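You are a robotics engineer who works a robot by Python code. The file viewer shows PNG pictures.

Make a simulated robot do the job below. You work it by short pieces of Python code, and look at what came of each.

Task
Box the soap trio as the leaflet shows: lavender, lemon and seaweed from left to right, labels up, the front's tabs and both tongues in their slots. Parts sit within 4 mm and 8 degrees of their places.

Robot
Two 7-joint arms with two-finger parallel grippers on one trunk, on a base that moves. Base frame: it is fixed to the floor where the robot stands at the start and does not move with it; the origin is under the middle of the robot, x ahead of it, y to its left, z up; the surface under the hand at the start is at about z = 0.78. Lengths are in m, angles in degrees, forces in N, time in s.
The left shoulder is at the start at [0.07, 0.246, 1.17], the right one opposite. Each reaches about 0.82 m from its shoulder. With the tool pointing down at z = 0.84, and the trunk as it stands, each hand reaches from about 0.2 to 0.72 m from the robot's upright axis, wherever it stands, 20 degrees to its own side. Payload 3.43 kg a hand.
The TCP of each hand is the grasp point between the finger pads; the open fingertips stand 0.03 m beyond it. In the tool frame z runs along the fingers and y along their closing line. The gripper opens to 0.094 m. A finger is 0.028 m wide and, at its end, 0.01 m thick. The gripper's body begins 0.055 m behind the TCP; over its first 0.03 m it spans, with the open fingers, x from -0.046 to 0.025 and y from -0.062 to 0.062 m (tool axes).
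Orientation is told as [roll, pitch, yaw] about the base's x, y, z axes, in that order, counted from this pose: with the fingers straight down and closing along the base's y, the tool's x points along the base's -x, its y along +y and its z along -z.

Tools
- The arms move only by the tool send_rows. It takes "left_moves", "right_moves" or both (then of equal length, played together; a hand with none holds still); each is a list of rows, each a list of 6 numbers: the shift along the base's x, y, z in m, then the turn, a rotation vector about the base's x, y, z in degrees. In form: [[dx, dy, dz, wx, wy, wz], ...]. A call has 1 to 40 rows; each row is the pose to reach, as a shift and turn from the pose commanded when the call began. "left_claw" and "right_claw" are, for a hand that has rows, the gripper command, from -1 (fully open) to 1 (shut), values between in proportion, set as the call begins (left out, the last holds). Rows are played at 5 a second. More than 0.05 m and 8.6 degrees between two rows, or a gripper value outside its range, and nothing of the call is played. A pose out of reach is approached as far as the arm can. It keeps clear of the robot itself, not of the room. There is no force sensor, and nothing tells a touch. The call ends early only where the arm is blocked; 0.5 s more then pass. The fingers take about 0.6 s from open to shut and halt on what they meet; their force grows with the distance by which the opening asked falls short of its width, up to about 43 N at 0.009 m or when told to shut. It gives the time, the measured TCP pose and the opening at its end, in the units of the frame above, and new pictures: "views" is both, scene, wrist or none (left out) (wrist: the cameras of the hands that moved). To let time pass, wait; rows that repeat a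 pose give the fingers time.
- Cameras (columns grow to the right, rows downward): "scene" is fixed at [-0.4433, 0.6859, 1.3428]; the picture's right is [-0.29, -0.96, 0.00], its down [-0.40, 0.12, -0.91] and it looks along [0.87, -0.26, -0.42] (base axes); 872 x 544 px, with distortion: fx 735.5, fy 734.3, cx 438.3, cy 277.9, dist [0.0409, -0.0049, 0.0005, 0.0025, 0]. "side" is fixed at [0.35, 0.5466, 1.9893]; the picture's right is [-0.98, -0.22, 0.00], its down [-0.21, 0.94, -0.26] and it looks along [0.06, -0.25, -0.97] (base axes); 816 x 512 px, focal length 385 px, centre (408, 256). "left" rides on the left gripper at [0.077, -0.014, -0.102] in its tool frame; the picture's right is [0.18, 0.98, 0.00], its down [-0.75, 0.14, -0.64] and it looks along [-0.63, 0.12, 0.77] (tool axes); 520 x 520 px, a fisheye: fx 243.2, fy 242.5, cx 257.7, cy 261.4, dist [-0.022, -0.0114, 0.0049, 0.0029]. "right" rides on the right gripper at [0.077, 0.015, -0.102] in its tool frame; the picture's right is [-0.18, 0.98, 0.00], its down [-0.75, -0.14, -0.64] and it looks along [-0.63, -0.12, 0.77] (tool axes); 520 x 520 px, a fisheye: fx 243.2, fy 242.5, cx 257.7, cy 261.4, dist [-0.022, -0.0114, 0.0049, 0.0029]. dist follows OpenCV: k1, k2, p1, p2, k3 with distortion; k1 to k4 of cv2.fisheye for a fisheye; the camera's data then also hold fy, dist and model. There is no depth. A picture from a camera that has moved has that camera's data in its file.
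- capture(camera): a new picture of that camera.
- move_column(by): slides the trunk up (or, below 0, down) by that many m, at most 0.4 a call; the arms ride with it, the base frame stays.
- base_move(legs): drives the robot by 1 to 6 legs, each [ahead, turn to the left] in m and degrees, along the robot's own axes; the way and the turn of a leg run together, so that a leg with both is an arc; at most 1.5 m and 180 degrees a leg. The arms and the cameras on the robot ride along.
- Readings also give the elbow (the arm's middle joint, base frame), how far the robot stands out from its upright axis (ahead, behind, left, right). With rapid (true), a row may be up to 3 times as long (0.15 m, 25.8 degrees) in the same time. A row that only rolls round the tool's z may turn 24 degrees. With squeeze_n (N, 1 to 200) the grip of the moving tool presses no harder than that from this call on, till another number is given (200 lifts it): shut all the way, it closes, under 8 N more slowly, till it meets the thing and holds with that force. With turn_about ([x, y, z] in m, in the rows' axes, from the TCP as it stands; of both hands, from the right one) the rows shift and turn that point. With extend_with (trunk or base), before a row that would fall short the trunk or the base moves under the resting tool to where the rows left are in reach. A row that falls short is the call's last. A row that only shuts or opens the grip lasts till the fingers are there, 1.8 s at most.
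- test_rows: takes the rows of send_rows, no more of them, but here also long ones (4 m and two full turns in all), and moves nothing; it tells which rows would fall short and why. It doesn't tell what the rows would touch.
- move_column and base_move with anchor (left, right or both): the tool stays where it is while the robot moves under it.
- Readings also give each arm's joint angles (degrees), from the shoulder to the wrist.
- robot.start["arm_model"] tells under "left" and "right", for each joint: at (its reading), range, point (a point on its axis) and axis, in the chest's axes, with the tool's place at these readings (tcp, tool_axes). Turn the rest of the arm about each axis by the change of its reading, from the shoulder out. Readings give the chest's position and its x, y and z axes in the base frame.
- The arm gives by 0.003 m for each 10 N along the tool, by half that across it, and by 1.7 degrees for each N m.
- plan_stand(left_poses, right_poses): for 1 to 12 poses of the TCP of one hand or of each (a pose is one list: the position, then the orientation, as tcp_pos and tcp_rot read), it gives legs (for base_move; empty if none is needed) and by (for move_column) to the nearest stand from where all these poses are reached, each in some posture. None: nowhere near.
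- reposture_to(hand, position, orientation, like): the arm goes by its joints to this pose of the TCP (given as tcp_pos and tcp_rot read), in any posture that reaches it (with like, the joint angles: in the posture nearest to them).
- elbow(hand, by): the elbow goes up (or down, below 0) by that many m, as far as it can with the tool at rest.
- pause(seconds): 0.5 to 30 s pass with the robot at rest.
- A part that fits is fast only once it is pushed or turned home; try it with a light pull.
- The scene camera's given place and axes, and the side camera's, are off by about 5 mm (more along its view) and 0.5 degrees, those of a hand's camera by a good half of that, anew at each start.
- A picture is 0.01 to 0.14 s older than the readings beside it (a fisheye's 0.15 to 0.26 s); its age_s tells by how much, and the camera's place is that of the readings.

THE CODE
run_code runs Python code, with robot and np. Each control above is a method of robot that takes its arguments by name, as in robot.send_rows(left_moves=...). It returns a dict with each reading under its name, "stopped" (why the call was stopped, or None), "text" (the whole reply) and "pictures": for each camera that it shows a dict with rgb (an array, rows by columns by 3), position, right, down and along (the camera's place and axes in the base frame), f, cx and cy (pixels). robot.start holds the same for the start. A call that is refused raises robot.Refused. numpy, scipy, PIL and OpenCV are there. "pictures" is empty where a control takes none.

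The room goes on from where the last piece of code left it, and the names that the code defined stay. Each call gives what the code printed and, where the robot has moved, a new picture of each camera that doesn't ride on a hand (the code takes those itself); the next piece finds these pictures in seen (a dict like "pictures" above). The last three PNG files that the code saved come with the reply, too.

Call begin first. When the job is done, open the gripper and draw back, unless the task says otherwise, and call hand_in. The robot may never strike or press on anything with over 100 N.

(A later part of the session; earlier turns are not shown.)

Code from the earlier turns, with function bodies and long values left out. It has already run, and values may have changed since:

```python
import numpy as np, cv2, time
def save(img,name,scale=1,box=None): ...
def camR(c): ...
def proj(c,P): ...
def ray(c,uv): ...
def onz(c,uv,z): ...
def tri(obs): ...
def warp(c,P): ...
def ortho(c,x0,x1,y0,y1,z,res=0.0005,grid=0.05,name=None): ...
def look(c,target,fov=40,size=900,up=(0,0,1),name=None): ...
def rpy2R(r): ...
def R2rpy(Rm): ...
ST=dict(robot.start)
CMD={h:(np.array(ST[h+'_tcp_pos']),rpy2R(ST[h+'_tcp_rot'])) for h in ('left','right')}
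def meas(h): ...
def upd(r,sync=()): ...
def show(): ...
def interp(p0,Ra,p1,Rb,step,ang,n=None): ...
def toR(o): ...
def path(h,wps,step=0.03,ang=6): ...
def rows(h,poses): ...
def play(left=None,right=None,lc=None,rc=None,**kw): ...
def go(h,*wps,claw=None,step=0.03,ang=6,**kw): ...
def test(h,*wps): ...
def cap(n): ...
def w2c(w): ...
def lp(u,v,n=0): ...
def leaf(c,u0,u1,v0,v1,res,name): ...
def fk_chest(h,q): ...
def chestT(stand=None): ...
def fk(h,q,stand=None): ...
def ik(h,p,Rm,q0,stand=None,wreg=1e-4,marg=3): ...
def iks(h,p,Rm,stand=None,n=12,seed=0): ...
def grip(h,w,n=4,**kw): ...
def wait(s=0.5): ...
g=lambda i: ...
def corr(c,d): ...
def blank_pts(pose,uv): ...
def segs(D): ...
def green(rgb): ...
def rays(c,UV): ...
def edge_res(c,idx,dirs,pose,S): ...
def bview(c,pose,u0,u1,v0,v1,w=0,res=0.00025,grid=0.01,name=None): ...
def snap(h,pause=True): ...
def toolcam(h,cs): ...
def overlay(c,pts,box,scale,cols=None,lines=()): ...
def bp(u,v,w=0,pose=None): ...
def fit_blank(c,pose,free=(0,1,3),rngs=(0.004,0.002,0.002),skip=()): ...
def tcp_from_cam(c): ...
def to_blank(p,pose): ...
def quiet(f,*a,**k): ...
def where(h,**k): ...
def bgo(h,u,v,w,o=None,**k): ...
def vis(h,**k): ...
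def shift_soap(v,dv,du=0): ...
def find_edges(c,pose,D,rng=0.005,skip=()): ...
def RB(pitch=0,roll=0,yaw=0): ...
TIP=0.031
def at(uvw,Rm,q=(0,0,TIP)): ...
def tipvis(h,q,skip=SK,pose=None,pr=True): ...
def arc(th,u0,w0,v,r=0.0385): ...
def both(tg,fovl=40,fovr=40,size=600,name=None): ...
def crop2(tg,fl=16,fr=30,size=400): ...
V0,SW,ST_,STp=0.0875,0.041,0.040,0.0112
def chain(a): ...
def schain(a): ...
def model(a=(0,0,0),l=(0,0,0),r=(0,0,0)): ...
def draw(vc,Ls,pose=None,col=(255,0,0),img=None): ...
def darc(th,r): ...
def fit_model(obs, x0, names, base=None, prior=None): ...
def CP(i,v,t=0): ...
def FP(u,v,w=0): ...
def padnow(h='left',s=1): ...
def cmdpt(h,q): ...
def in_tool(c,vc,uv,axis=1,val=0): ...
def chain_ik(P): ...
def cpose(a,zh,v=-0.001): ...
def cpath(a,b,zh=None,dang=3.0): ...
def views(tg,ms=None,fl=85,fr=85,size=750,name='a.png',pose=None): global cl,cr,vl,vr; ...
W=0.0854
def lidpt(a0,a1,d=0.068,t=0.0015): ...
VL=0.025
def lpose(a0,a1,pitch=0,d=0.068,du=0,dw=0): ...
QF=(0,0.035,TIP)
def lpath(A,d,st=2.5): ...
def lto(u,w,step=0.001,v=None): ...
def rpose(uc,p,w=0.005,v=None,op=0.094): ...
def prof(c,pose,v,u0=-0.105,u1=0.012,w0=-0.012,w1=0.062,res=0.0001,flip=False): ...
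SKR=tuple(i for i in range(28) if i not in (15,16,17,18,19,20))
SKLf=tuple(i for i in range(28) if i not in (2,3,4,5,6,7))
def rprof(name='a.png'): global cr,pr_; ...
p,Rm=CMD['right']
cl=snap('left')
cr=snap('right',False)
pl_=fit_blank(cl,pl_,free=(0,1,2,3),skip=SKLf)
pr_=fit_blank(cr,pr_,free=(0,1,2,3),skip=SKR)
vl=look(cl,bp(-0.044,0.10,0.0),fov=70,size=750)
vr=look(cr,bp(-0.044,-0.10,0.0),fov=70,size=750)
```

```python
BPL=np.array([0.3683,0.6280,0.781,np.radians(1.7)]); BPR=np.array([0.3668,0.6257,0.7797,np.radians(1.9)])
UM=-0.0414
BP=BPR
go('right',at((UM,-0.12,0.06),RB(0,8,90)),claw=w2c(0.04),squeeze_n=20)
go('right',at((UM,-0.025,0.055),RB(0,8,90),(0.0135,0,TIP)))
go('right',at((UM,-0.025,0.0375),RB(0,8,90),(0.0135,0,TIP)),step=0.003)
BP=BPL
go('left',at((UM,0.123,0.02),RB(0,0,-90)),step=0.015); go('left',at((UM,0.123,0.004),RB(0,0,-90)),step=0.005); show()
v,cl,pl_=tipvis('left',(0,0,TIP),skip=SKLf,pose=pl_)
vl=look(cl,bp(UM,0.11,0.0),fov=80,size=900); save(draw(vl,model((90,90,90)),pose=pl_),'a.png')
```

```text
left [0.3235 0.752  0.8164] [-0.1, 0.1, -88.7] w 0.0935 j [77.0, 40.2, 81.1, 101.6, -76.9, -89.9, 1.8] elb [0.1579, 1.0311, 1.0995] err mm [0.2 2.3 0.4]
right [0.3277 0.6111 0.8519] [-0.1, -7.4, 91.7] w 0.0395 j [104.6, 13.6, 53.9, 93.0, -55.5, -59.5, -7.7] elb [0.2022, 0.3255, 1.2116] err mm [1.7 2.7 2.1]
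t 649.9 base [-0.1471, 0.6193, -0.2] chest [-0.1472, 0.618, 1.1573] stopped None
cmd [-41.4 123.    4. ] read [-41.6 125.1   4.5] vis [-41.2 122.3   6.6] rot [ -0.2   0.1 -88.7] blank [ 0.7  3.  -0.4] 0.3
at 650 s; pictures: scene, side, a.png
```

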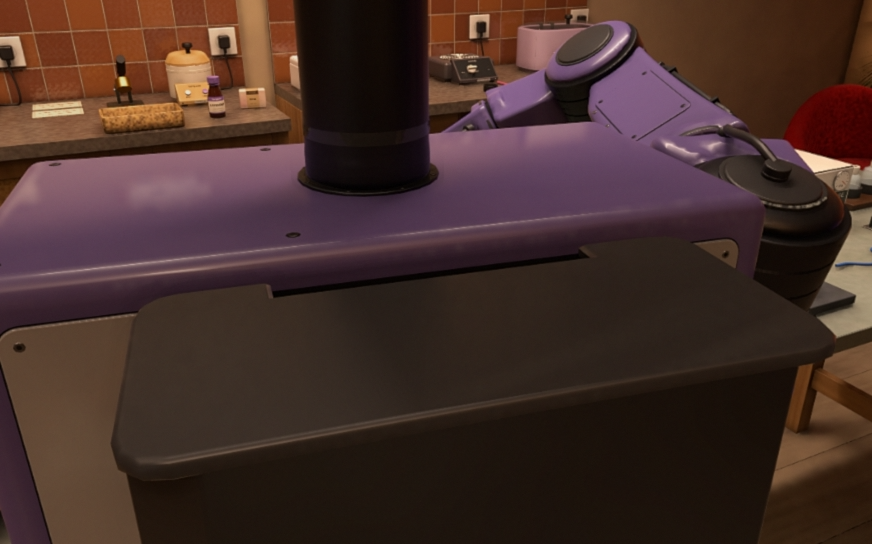

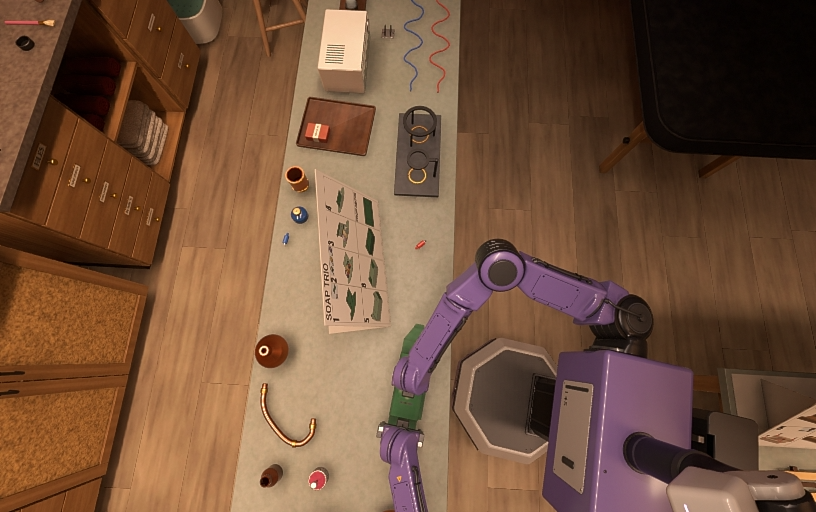

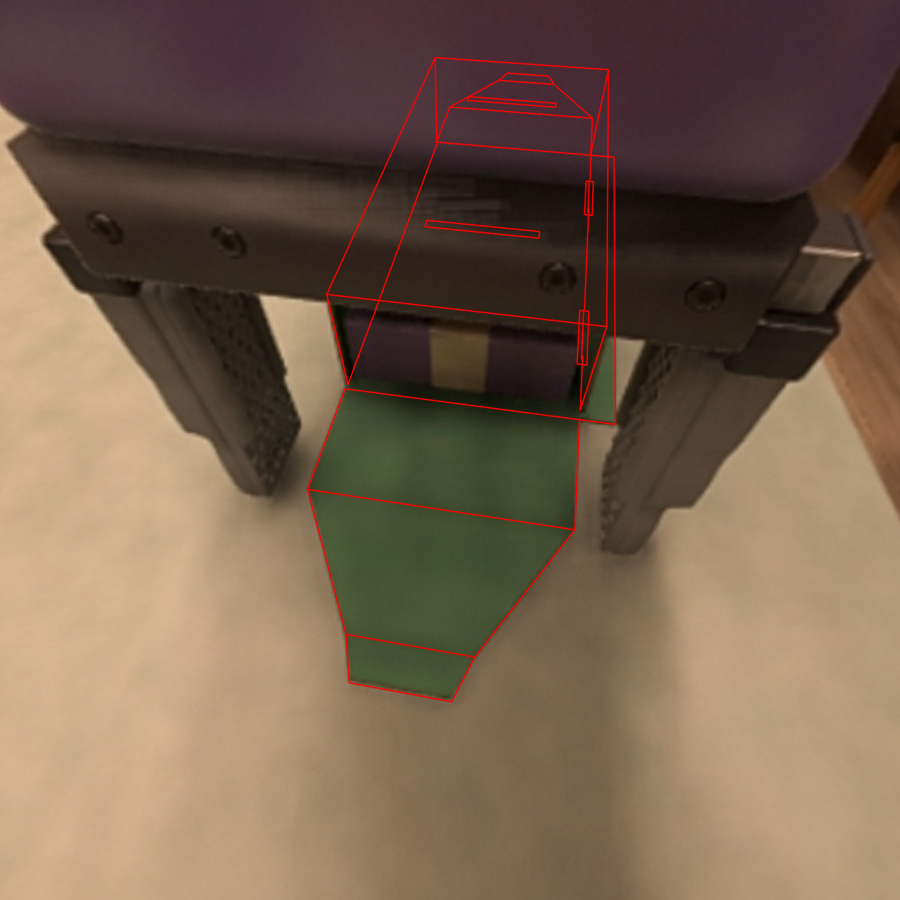

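```python
for ww in (-0.001,-0.004):
    go('left',at((UM,0.123,ww),RB(0,0,-90)),step=0.002)
    v,cl,pl_=tipvis('left',(0,0,TIP),skip=SKLf,pose=pl_)
grip('left',0.070,n=6,squeeze_n=10); show()
v,cl,pl_=tipvis('left',(0,0,TIP),skip=SKLf,pose=pl_)
vl=look(cl,bp(UM,0.11,0.0),fov=60,size=900); save(vl['rgb'],'a.png')
```

```text
cmd [-41.4 123.   -1. ] read [-43.2 124.8   0.9] vis [-42.1 122.2   2.2] rot [ -0.1  -0.  -88.7] blank [ 0.1  1.7 -1.2] 0.3
cmd [-41.4 123.   -4. ] read [-42.  124.6  -3.1] vis [-41.6 122.   -0.4] rot [ -0.1   0.1 -88.7] blank [-1.6  2.7 -1. ] 0.1
left [0.3224 0.7513 0.8089] [0.0, 0.0, -88.4] w 0.0812 j [76.5, 39.9, 80.4, 101.1, -78.0, -88.6, 1.8] elb [0.1585, 1.0259, 1.0965] err mm [-0.9  1.6  0.9]
right [0.3275 0.6111 0.852 ] [-0.1, -7.6, 91.9] w 0.0394 j [104.6, 13.8, 53.9, 93.1, -55.8, -59.2, -7.9] elb [0.203, 0.3252, 1.2113] err mm [1.5 2.7 2.2]
t 655.8 base [-0.1471, 0.6193, -0.2] chest [-0.1475, 0.6179, 1.1573] stopped None
cmd [-41.4 123.   -4. ] read [-42.2 124.6  -3.1] vis [-41.3 121.8  -1.7] rot [  0.1  -0.1 -88.5] blank [0.4 2.4 0.4] 0.4
at 656 s; pictures: scene, side, a.png
```

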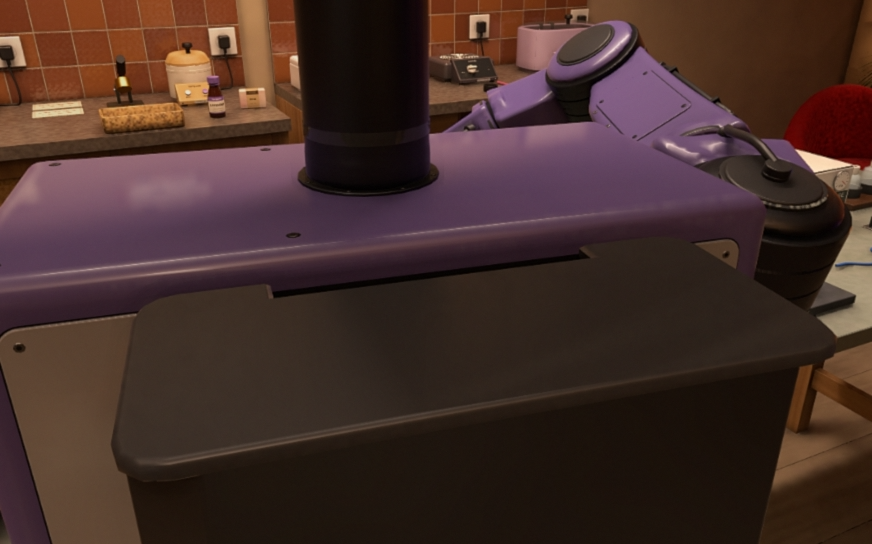

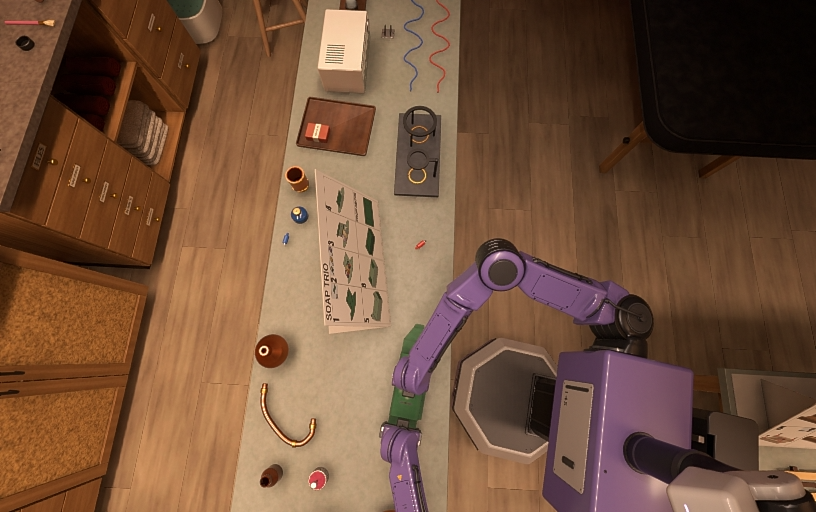

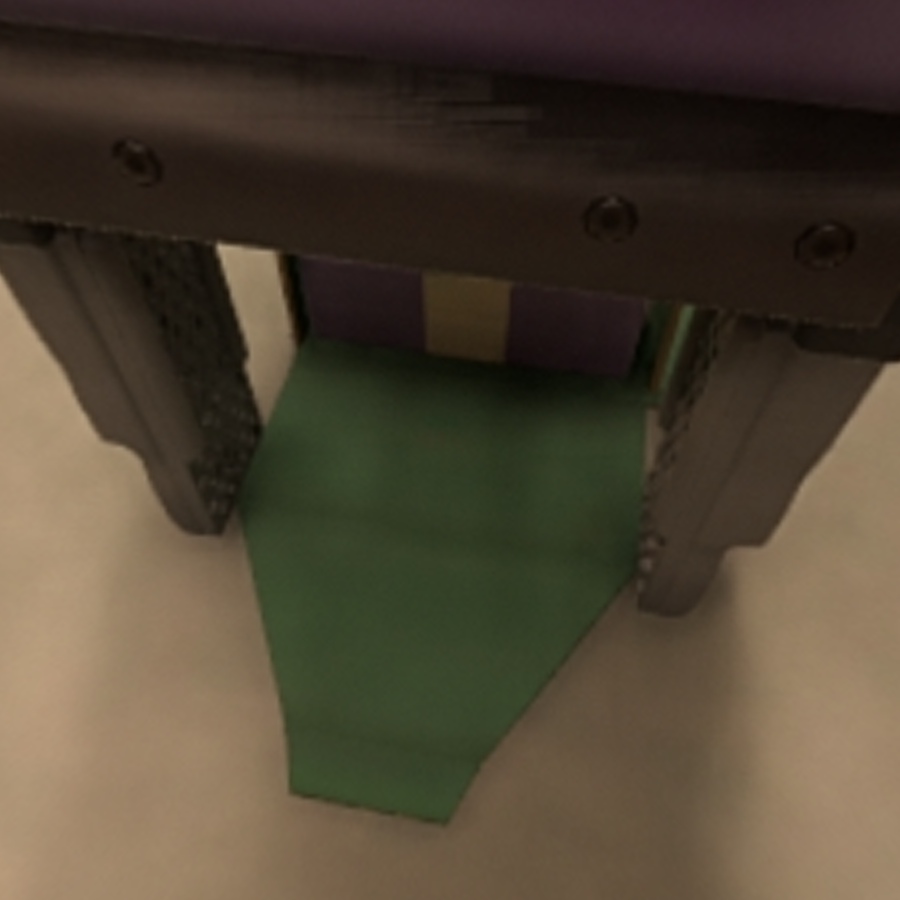

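```python
def spose(th,s=1,r=0.033,vc=0.123,w0=-0.003):
    t=np.radians(th); return at((UM,s*(vc-r*(1-np.cos(t))),w0+r*np.sin(t)),RB(0,0,-90*s))
play(left=[spose(t) for t in np.arange(0,31,3.)]); show()
cl=snap('left'); vl=look(cl,bp(UM,0.11,0.02),fov=80,size=900); save(draw(vl,model((90,90,90),l=(30,0,0))),'a.png')
```

```text
left [0.3219 0.7473 0.8247] [0.0, 0.1, -88.4] w 0.0812 j [78.8, 39.7, 80.3, 102.1, -75.8, -90.2, 3.2] elb [0.1596, 1.0268, 1.1041] err mm [-1.5  2.  -0.8]
right [0.3276 0.6111 0.8519] [-0.1, -7.5, 91.9] w 0.0395 j [104.7, 13.8, 53.8, 93.2, -55.7, -59.2, -7.8] elb [0.203, 0.3252, 1.2113] err mm [1.6 2.7 2.1]
t 658.9 base [-0.147, 0.6193, -0.2] chest [-0.1472, 0.6183, 1.1573] stopped None
at 659 s; pictures: scene, side, a.png
```

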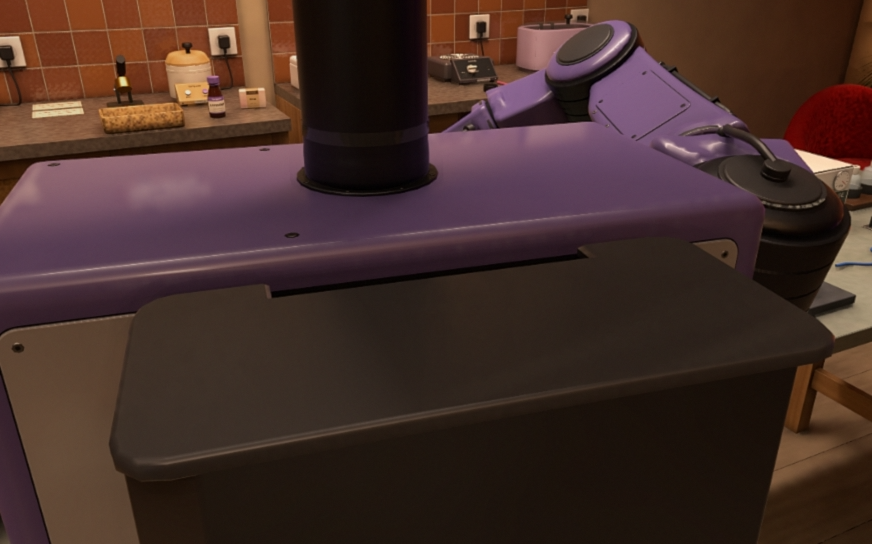

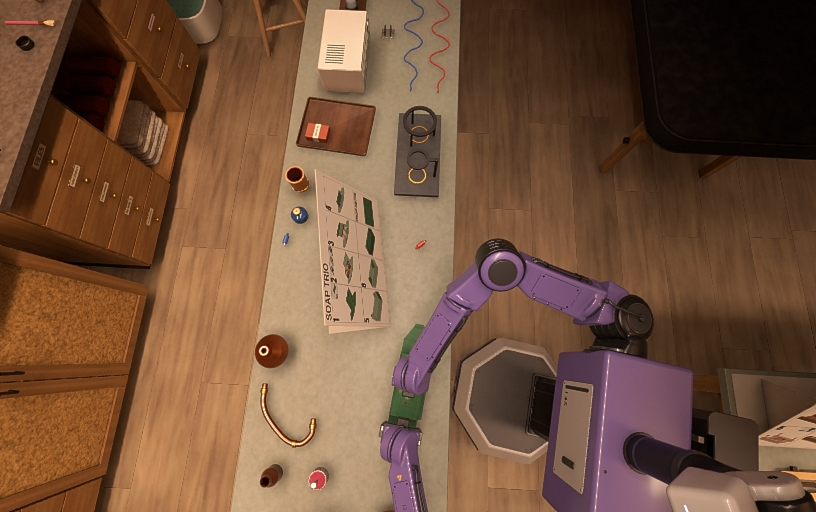

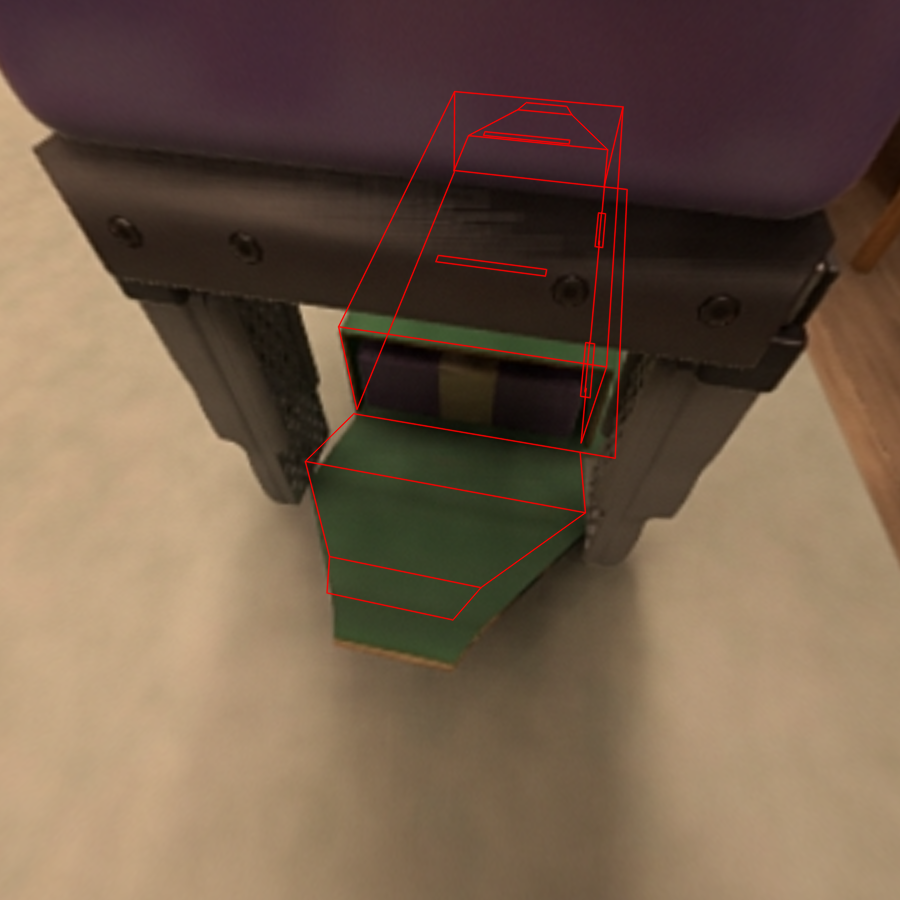

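```python
def SP(i,k,s=1):
    hw=[.0404,.0404,.0168,.0128]; n='l' if s==1 else 'r'
    def fn(st):
        p=schain((st[n+'0'],st[n+'1'],st[n+'2']))[i]; return [UM+k*hw[i],s*p[0],p[1]]
    return fn
obs=[(vl,(334,640),SP(3,1)),(vl,(457,664),SP(3,-1)),(vl,(315,471),SP(1,1)),(vl,(341,329),FP(-.001,W,.039)),(vl,(358,414),FP(-.001,V0,0))]
x=fit_model(obs,[25,0,0,0,0],['l0','l1','dx','dy','dz'])
c0_=cmdpt('left',(0,0,TIP)); t0=np.radians(x[0]); r=0.038
ps=[at((UM,c0_[1]+r*(np.cos(t)-np.cos(t0)),c0_[2]+r*(np.sin(t)-np.sin(t0))),RB(0,0,-90)) for t in np.radians(np.arange(x[0]+3,66,3))]
play(left=ps); show(); print(cmdpt('left',(0,0,TIP))*1000)
cl=snap('left'); vl=look(cl,bp(UM,0.11,0.04),fov=80,size=900); save(draw(vl,model((90,90,90),l=(65,0,0))),'a.png')
```

```text
{'l0': np.float64(26.1), 'l1': np.float64(-6.8), 'dx': np.float64(-1.9), 'dy': np.float64(0.1), 'dz': np.float64(-0.4)} res [ 2.4 -1.6 -1.3  1.2 -3.8  0.3  1.5 -0.9  0.3  1. ]
left [0.3221 0.7289 0.8452] [0.1, 0.1, -88.4] w 0.0812 j [80.2, 37.3, 81.6, 102.1, -73.2, -93.1, 6.3] elb [0.1648, 1.0187, 1.1138] err mm [-1.8  1.7  2. ]
right [0.3276 0.6111 0.8519] [-0.1, -7.6, 91.9] w 0.0395 j [104.0, 14.2, 54.6, 93.1, -56.4, -59.9, -7.4] elb [0.2051, 0.3218, 1.2107] err mm [1.6 2.7 2.1]
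t 662.3 base [-0.147, 0.6193, -0.2] chest [-0.1473, 0.6183, 1.1574] stopped None
[-41.4        100.44517132  31.24183148]
at 663 s; pictures: scene, side, a.png
```

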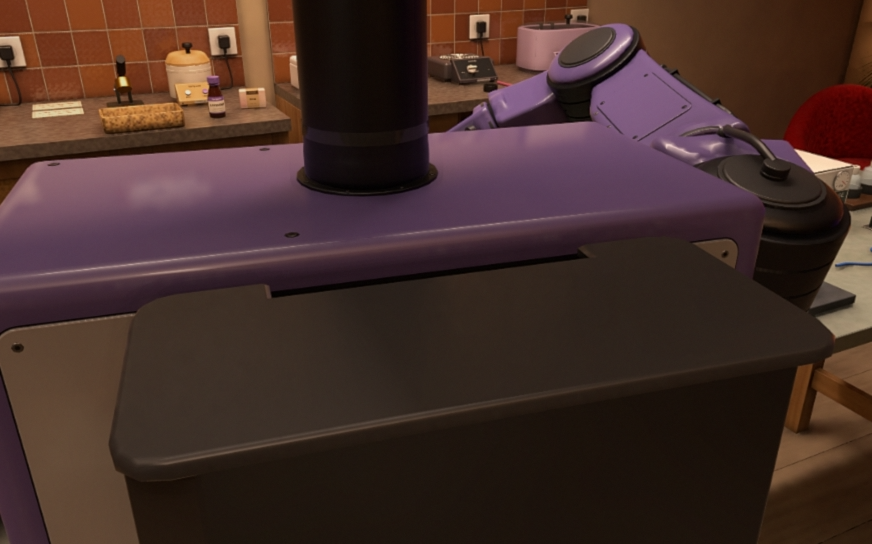

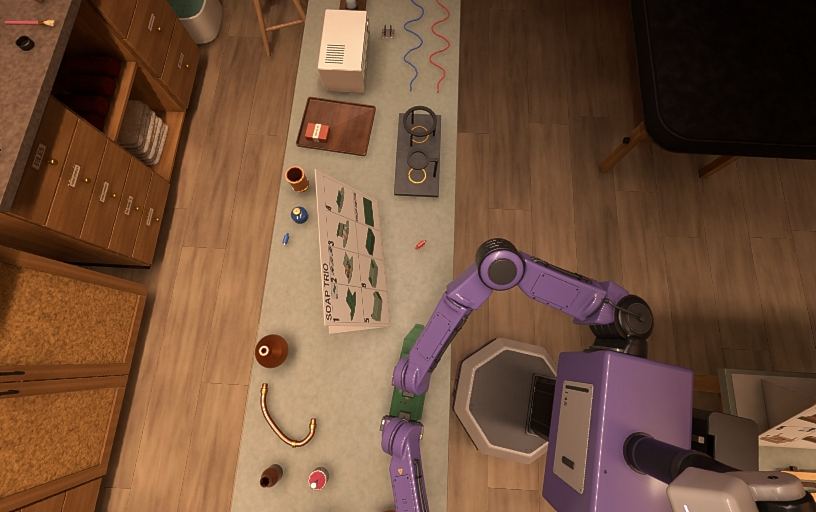

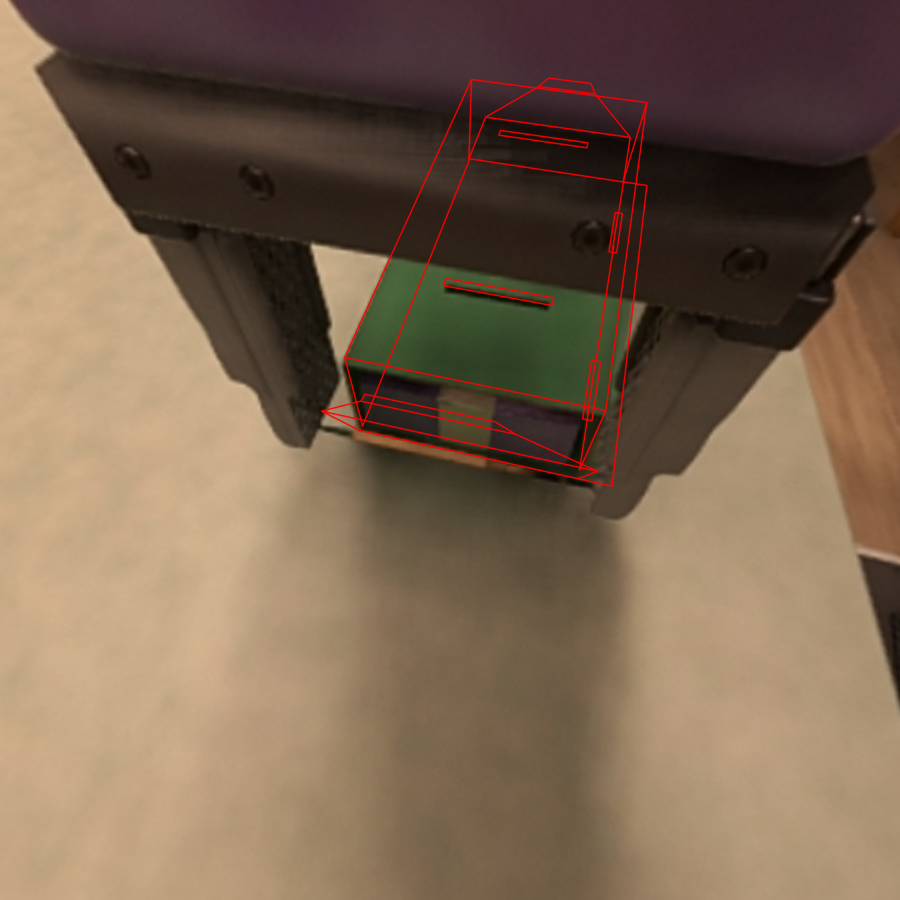

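```python
wait(2.0)
grip('left',0.094,n=4)
go('left',at((UM,0.105,0.06),RB(0,0,-90)),at((UM,0.105,0.10),RB(0,0,-90)),step=0.015)
cl=snap('left'); vl=look(cl,bp(UM,0.11,0.02),fov=60,size=800); save(draw(vl,model((90,90,90),l=(30,0,0))),'a.png')
BP=BPR
go('right',at((UM,-0.025,0.065),RB(0,8,90),(0.0135,0,TIP)),step=0.01)
go('right',at((UM,-0.123,0.06),RB(0,0,90)),claw=-1)
go('right',at((UM,-0.123,0.02),RB(0,0,90)),step=0.015); go('right',at((UM,-0.123,0.004),RB(0,0,90)),step=0.005)
BP=BPL
go('left',at((UM,0.025,0.09),RB(0,-8,-90),(0.0135,0,TIP)),claw=w2c(0.04))
go('left',at((UM,0.025,0.05),RB(0,-8,-90),(0.0135,0,TIP)),step=0.015)
go('left',at((UM,0.025,0.036),RB(0,-8,-90),(0.0135,0,TIP)),step=0.003); show()
BP=BPR
v,cr,pr_=tipvis('right',(0,0,TIP),skip=SKR,pose=pr_)
vr=look(cr,bp(UM,-0.11,0.0),fov=80,size=900); save(draw(vr,model((90,90,90)),pose=pr_),'b.png')
```

```text
left [0.3257 0.6433 0.8526] [-0.2, -8.0, -88.5] w 0.0399 j [79.0, 27.3, 84.3, 96.2, -73.0, -86.8, 6.7] elb [0.1878, 0.9709, 1.1016] err mm [-0.7  0.6  3. ]
right [0.329  0.5033 0.8157] [-0.2, 0.2, 91.8] w 0.0938 j [104.9, 23.8, 46.5, 98.4, -63.3, -60.7, -9.9] elb [0.1928, 0.2744, 1.209] err mm [-0.5  1.9  1. ]
t 676.6 base [-0.147, 0.6193, -0.2] chest [-0.1481, 0.6183, 1.1559] stopped None
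cmd [ -41.4 -123.     4. ] read [ -40.7 -123.2    3.1] vis [ -41.5 -119.9    3.3] rot [-0.2  0.3 91.9] blank [-1.1  0.  -0.6] 0.2
at 677 s; pictures: scene, side, a.png, b.png
```

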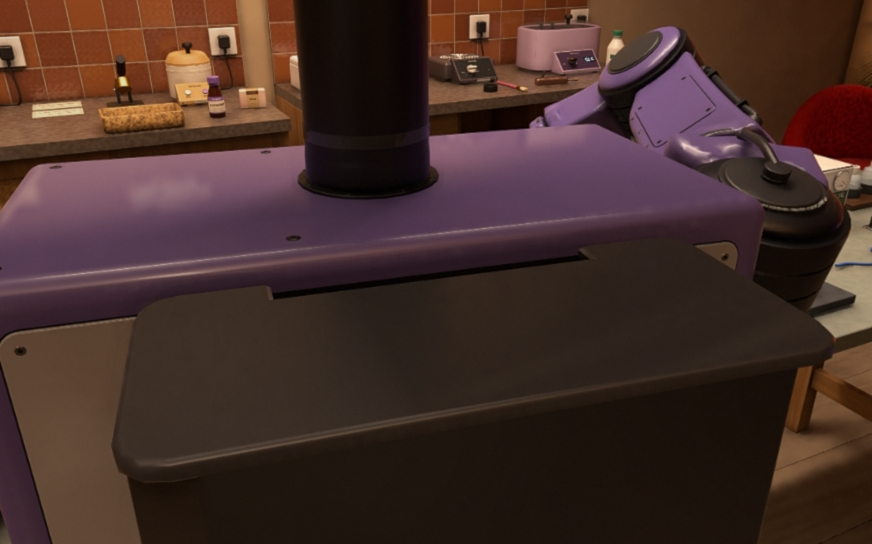

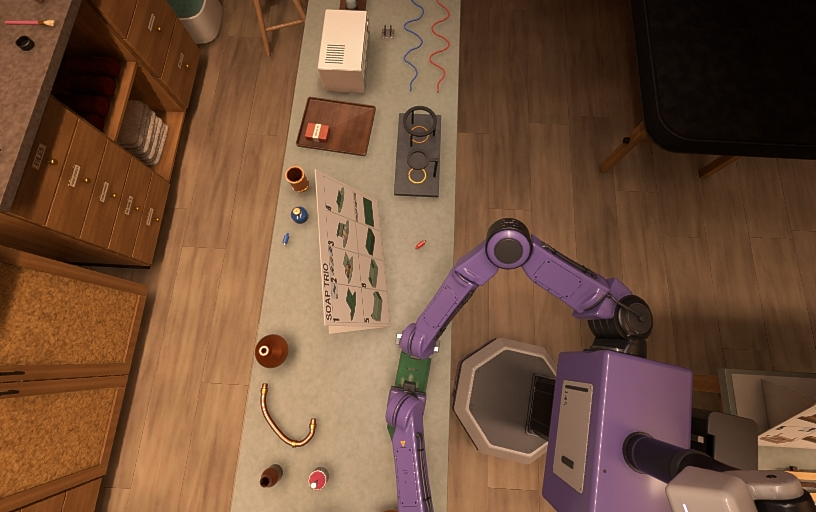

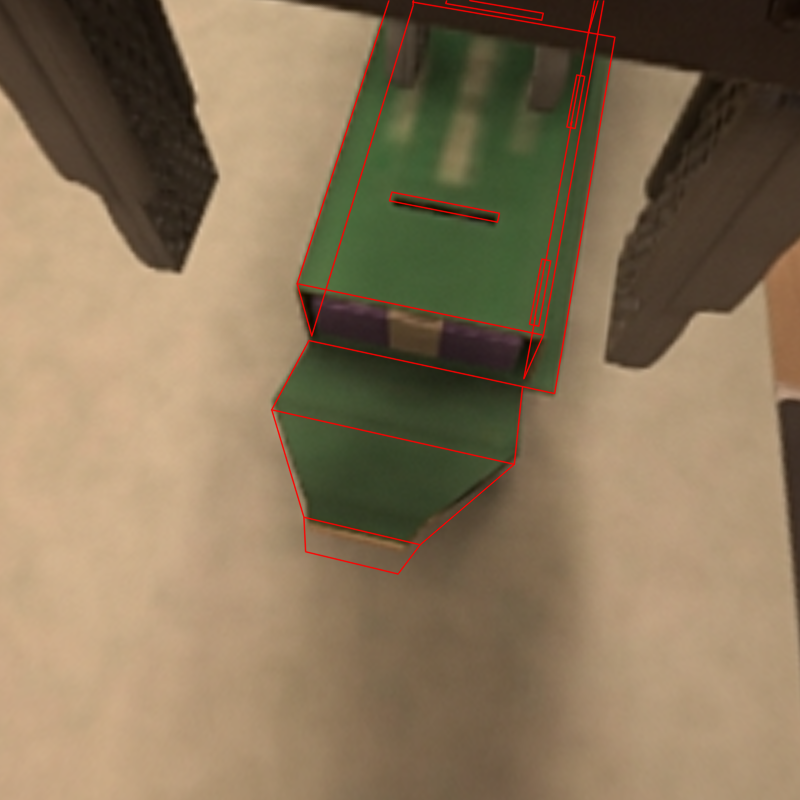

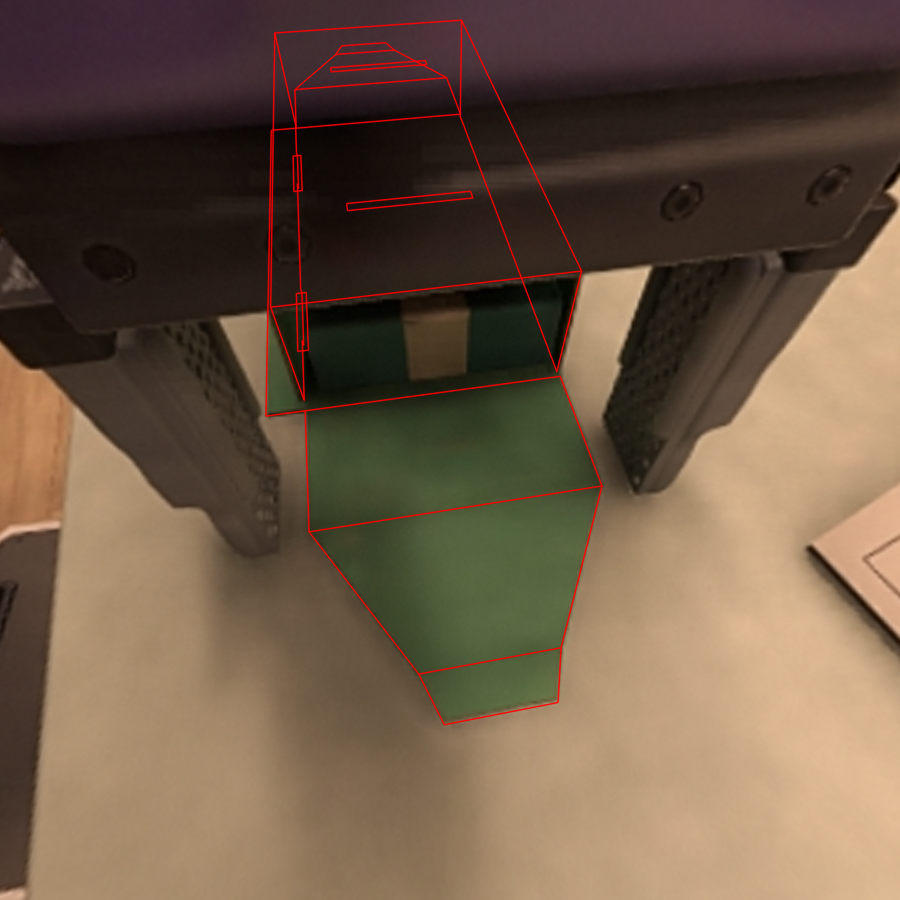

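```python
go('right',at((UM,-0.127,0.003),RB(0,0,90)),step=0.002)
go('right',at((UM,-0.127,-0.0035),RB(0,0,90)),step=0.002)
v,cr,pr_=tipvis('right',(0,0,TIP),skip=SKR,pose=pr_)
grip('right',0.070,n=6,squeeze_n=10); print(ST['right_width'])
if 0.079<ST['right_width']<0.083:
    play(right=[spose(t,-1,0.037,0.127,-0.0025) for t in np.arange(0,31,3.)])
show()
cr=snap('right'); vr=look(cr,bp(UM,-0.11,0.02),fov=80,size=900); save(draw(vr,model((90,90,90),r=(30,0,0))),'a.png')
```

```text
cmd [ -41.4 -127.    -3.5] read [ -40.  -124.5   -1.5] vis [ -40.9 -123.6   -0.8] rot [ 0.   0.1 91.9] blank [-1.3 -0.9  0.4] 0.1
0.0811
left [0.3257 0.6433 0.8525] [-0.3, -7.8, -88.2] w 0.0398 j [79.1, 27.3, 84.2, 96.2, -72.9, -86.8, 6.9] elb [0.1875, 0.9691, 1.1016] err mm [-0.7  0.6  2.9]
right [0.3299 0.502  0.8262] [0.0, 0.4, 91.9] w 0.081 j [106.8, 23.9, 46.3, 99.2, -61.5, -61.6, -10.2] elb [0.1909, 0.2725, 1.2139] err mm [ 0.4 -0.4 -0.5]
t 684.0 base [-0.147, 0.6193, -0.2] chest [-0.1482, 0.6175, 1.1561] stopped None
at 685 s; pictures: scene, side, a.png
```

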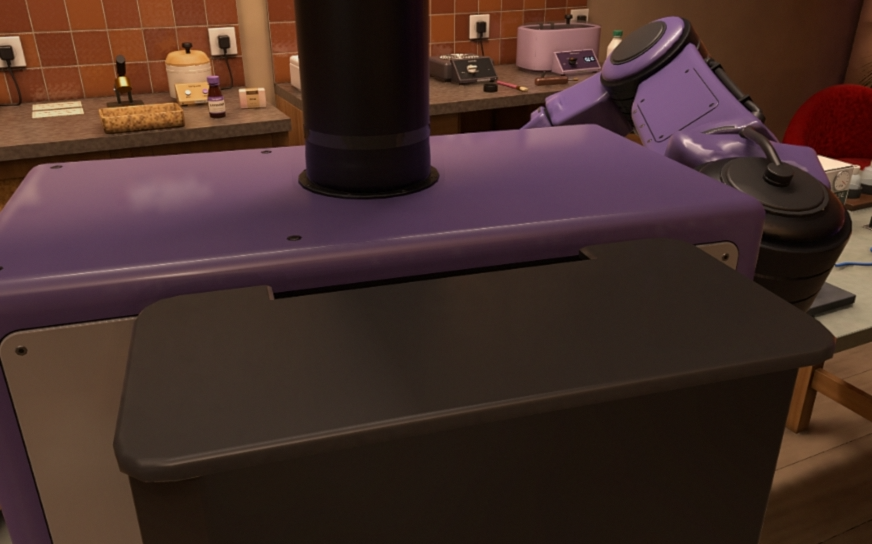

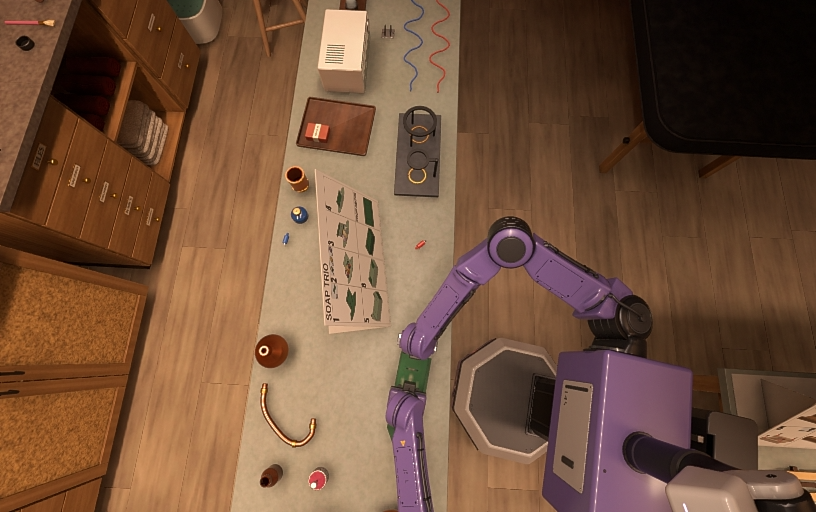

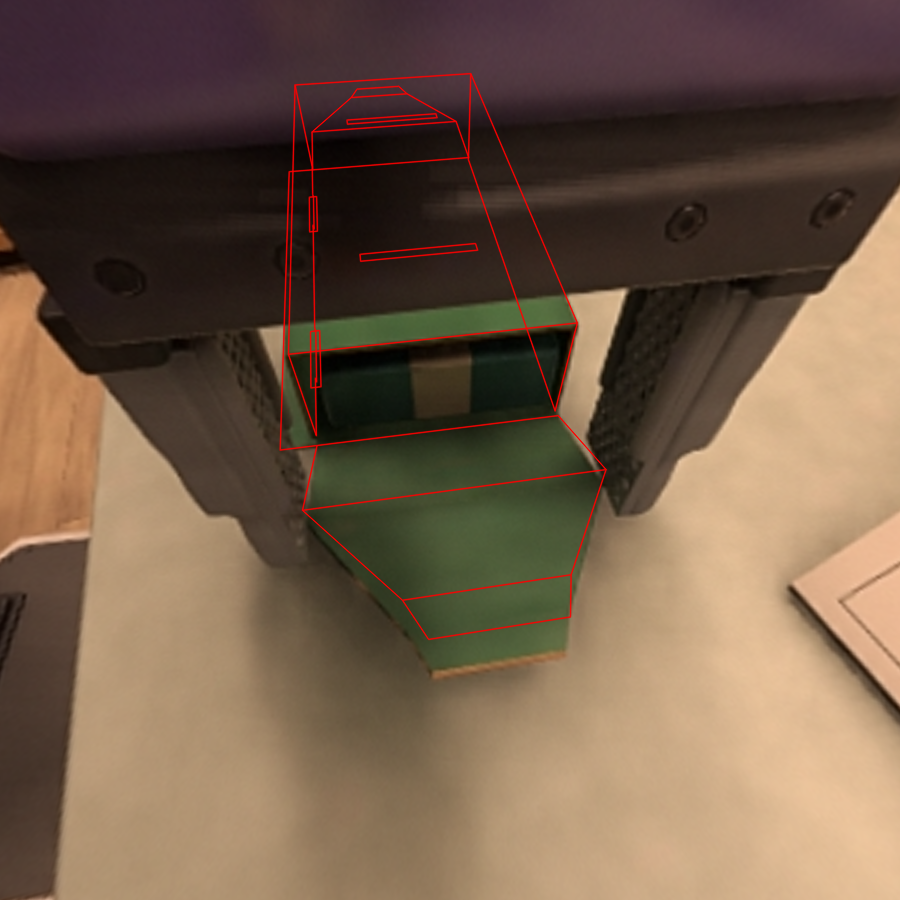

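```python
c0_=cmdpt('right',(0,0,TIP)); t0=np.radians(27); r=0.0385
ps=[at((UM,c0_[1]-r*(np.cos(t)-np.cos(t0)),c0_[2]+r*(np.sin(t)-np.sin(t0))),RB(0,0,90)) for t in np.radians(np.arange(30,67,3))]
play(right=ps); print(cmdpt('right',(0,0,TIP))*1000)
cr=snap('right'); vr=look(cr,bp(UM,-0.11,0.04),fov=80,size=700); save(draw(vr,model((90,90,90),r=(63,0,0))),'a.png')
wait(2.0)
grip('right',0.094,n=4)
go('right',at((UM,-0.107,0.06),RB(0,0,90)),at((UM,-0.107,0.11),RB(0,0,90)),step=0.015)
BP=BPL
go('left',at((UM,0.025,0.07),RB(0,-8,-90),(0.0135,0,TIP)),at((UM,0.105,0.11),RB(0,0,-90)),step=0.015,claw=None); grip('left',0.094); show()
cl=snap('left'); cr=snap('right',False)
vl=look(cl,bp(UM,0.11,0.02),fov=55,size=750); vr=look(cr,bp(UM,-0.11,0.02),fov=55,size=750)
save(np.hstack([draw(vl,model((90,90,90),l=(35,0,0)),pose=BPL),draw(vr,model((90,90,90),r=(35,0,0)),pose=BPR)]),'b.png')
```

```text
[ -41.4        -103.39854952   33.69286588]
left [0.3249 0.7348 0.9214] [0.0, 0.2, -88.3] w 0.0938 j [89.6, 39.8, 83.3, 106.2, -61.3, -100.6, 9.5] elb [0.1639, 1.0237, 1.1514] err mm [ 1.1  3.1 -0.6]
right [0.3293 0.5209 0.9191] [-0.3, 0.4, 91.9] w 0.0938 j [117.4, 25.3, 51.0, 103.2, -49.7, -71.5, -8.4] elb [0.1718, 0.2678, 1.2622] err mm [ 0.3  3.5 -1.6]
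t 696.6 base [-0.147, 0.6193, -0.2] chest [-0.1477, 0.6178, 1.1571] stopped None
at 697 s; pictures: scene, side, a.png, b.png
```

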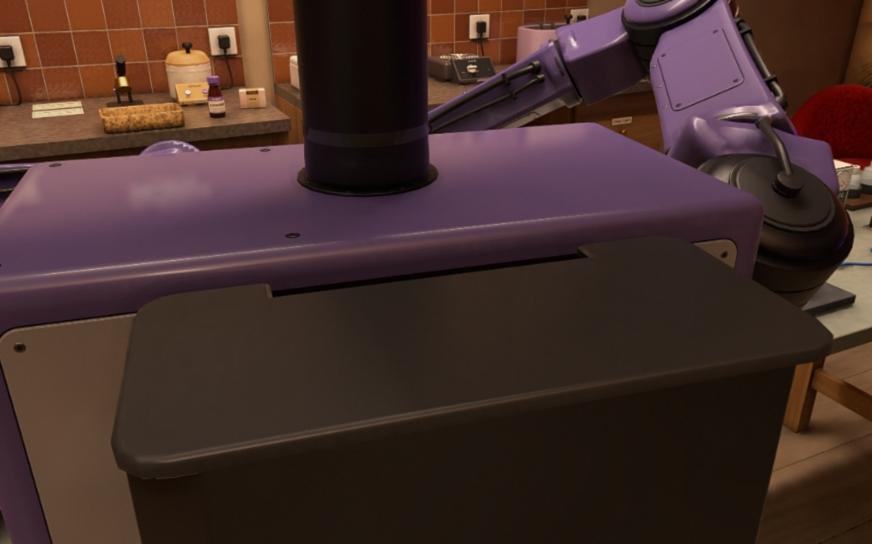

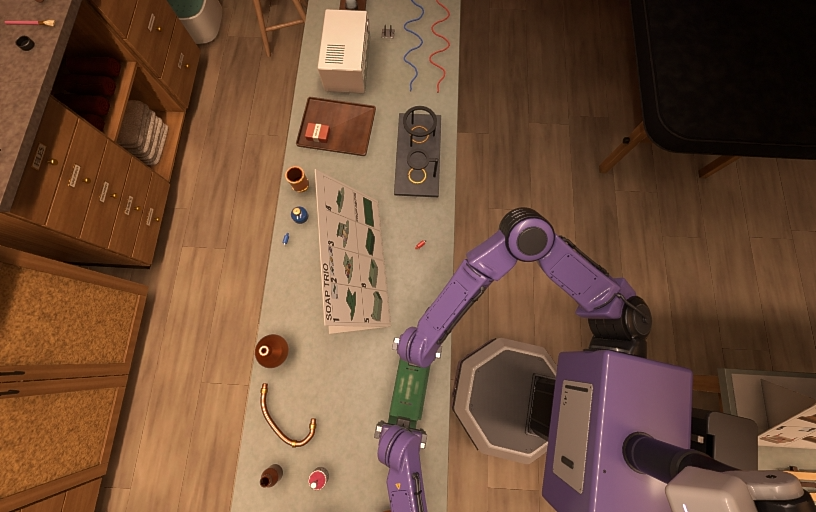

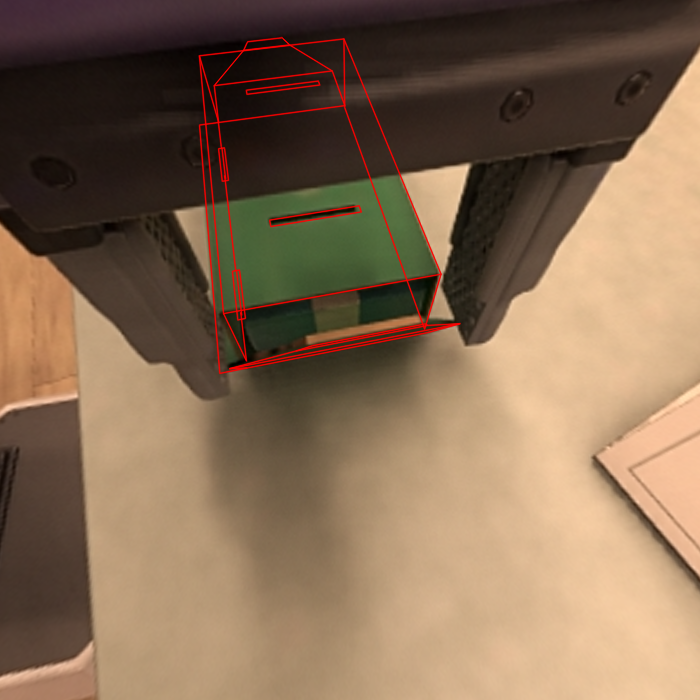

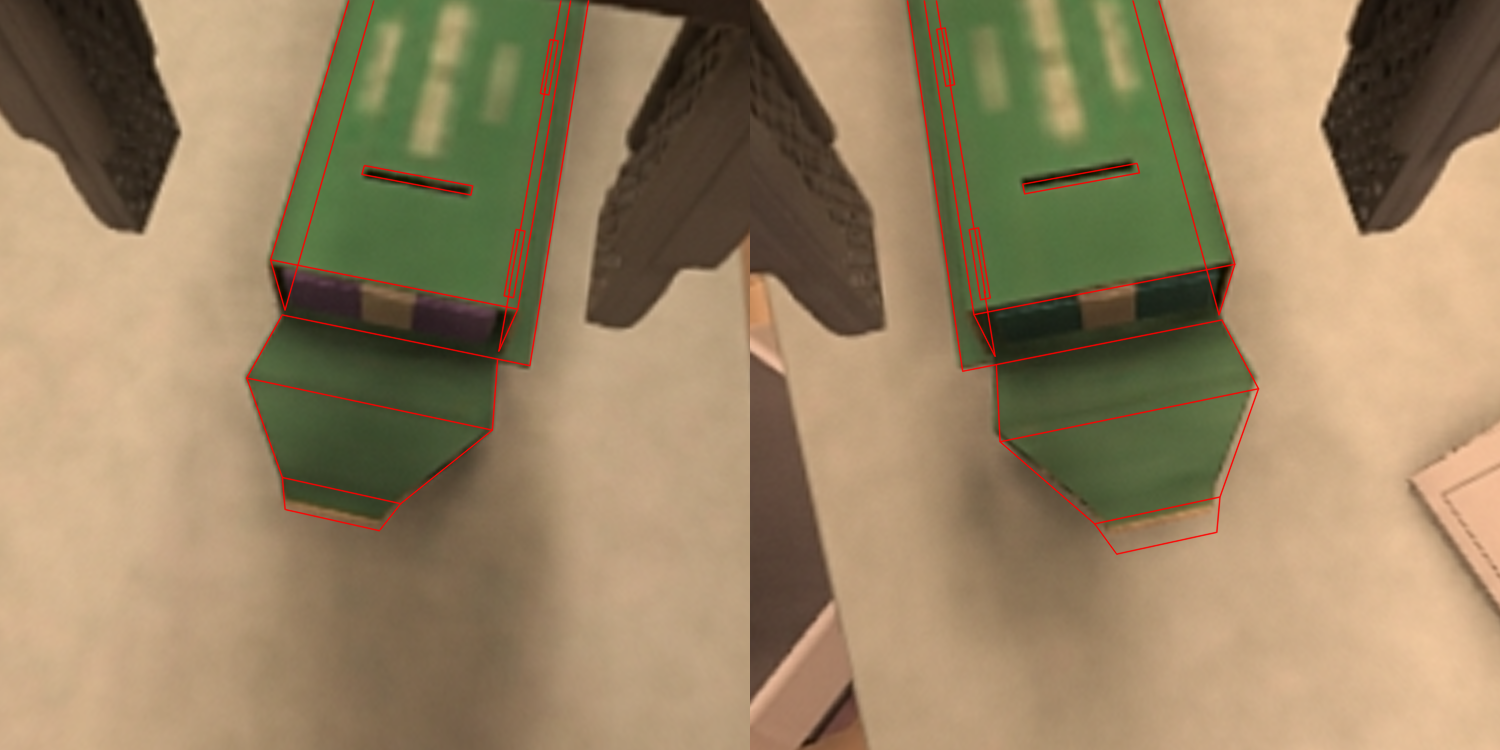

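```python
WH=-0.00075
def tipose(a,s,dep=0.005,off=0.0,dv=0,dw=0):
    # fingertips 'dep' from the tip's crease; off: shift of the jaw centre toward the inner side
    S=schain(a); ps=np.radians(sum(a)); e=np.array([np.cos(ps),np.sin(ps)]); n=np.array([-np.sin(ps),np.cos(ps)])
    p=S[2]+dep*e+off*n
    return at((UM,s*(p[0]+dv),p[1]+WH+dw),RB(0,s*(sum(a)-90),0))
def pushpose(th,s,op,below=0.007,f=(0,0)):
    S=schain((th,f[0],f[1])); E=S[3]
    return at((UM,s*(E[0]+0.0008-op/2),E[1]+WH-below),RB(0,0,0))
BP=BPL; lobs=at((-0.06,0.27,0.12),RB(0,-25,-90)); print(test('left',lobs))
BP=BPR
wr=[at((UM,0.0,0.13),RB(0,0,45)),at((UM,0.143,0.10),RB(0,0,0)),at((UM,0.143,0.045),RB(0,0,0)),tipose((70,14,7),1),tipose((50,0,50),1),tipose((40,-20,122),1)]
print(test('right',*wr))
for p in wr[1:]: print(iks('right',*p,n=8)[:2])
```

```text
every row is in reach
right hand would fall short: row 4, 5, 6, 7, 8, 9, 10, 11 (row 4: the arm would meet the other arm; short by 0.025 m and 8.0 degrees; another posture of the arm reaches the last pose; with extend_with the robot looks for a place from which the rows are in reach)
[(9, [96, -14, 71, 62, -48, -90, 97], [0.2, 0.47, 1.18]), (6, [104, -17, 61, 62, 96, 81, -135], [0.19, 0.48, 1.21])]
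[(6, [94, -17, 63, 59, -48, -81, 92], [0.19, 0.48, 1.16]), (4, [97, -19, 58, 59, 94, 77, -134], [0.19, 0.49, 1.17])]
[(16, [100, -7, 66, 72, -49, -81, 94], [0.2, 0.43, 1.19]), (14, [105, -9, 59, 72, 95, 75, -132], [0.2, 0.44, 1.21])]
[(16, [98, -7, 65, 71, -51, -69, 89], [0.2, 0.43, 1.18]), (15, [100, -8, 62, 71, 96, 66, -129], [0.2, 0.44, 1.19])]
[(39, [76, 16, 75, 83, -53, -29, 46], [0.2, 0.32, 1.08]), (32, [91, 9, 55, 83, -8, -19, 11], [0.21, 0.35, 1.14])]
at 697 s; pictures: scene, side
```

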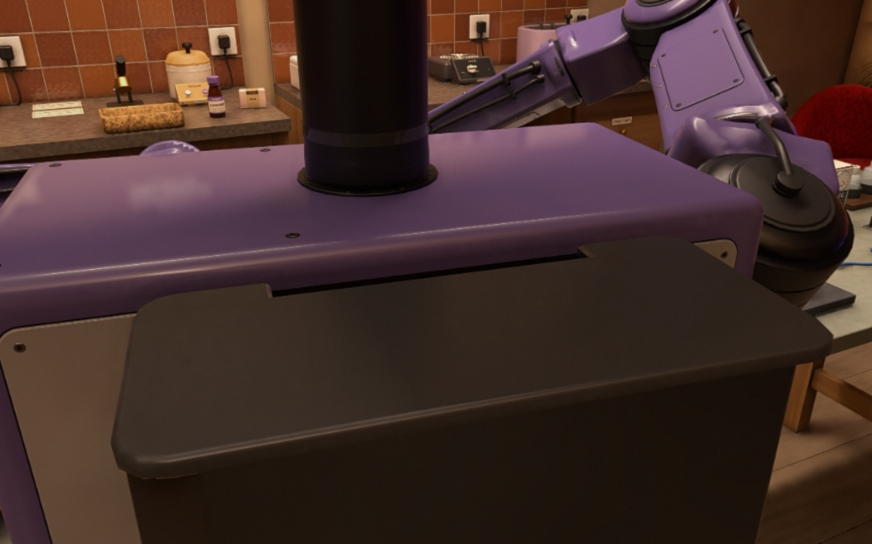

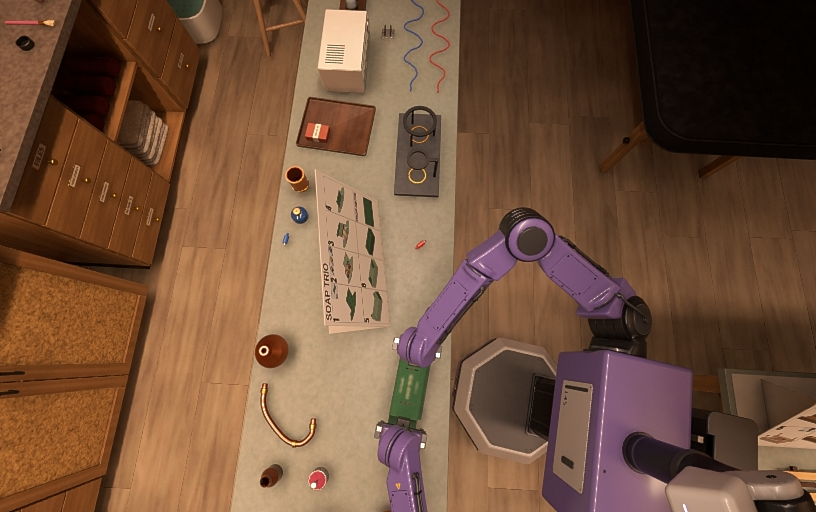

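```python
go('left',lobs); show()
print(test('right',*wr))
for p in wr[1:]: print(iks('left',*p,n=8)[:2])
```

```text
left [0.2966 0.9099 0.932 ] [0.1, -25.0, -88.6] w 0.0938 j [81.8, 80.5, 89.9, 112.9, -49.0, -82.5, -37.2] elb [0.0032, 1.1454, 1.1472] err mm [-3.3  0.7  2.9]
right [0.329  0.5205 0.9192] [-0.3, 0.4, 91.9] w 0.0938 j [117.4, 25.4, 50.9, 103.3, -49.7, -71.5, -8.4] elb [0.173, 0.2672, 1.2658] err mm [ 0.   3.1 -1.5]
t 699.6 base [-0.1471, 0.6193, -0.2] chest [-0.1477, 0.6177, 1.1571] stopped None
every row is in reach
[(35, [125, 29, 40, 109, 97, 63, -137], [0.15, 0.99, 1.29]), (35, [95, 45, 75, 109, -62, -94, 94], [0.15, 1.05, 1.17])]
[(38, [116, 28, 40, 106, 91, 59, -132], [0.17, 0.98, 1.25]), (38, [91, 43, 70, 106, -70, -85, 91], [0.16, 1.04, 1.15])]
[(39, [118, 24, 45, 105, 93, 65, -132], [0.17, 0.96, 1.27]), (39, [108, 32, 58, 105, 77, 78, -133], [0.17, 1.0, 1.22])]
[(40, [120, 19, 40, 104, 91, 68, -131], [0.18, 0.94, 1.28]), (40, [93, 36, 71, 104, -65, -99, 101], [0.17, 1.01, 1.16])]
[(24, [95, 1, 48, 79, 48, 126, -148], [0.21, 0.84, 1.16]), (17, [101, -6, 39, 79, 65, 115, -142], [0.21, 0.81, 1.19])]
at 700 s; pictures: scene, side
```

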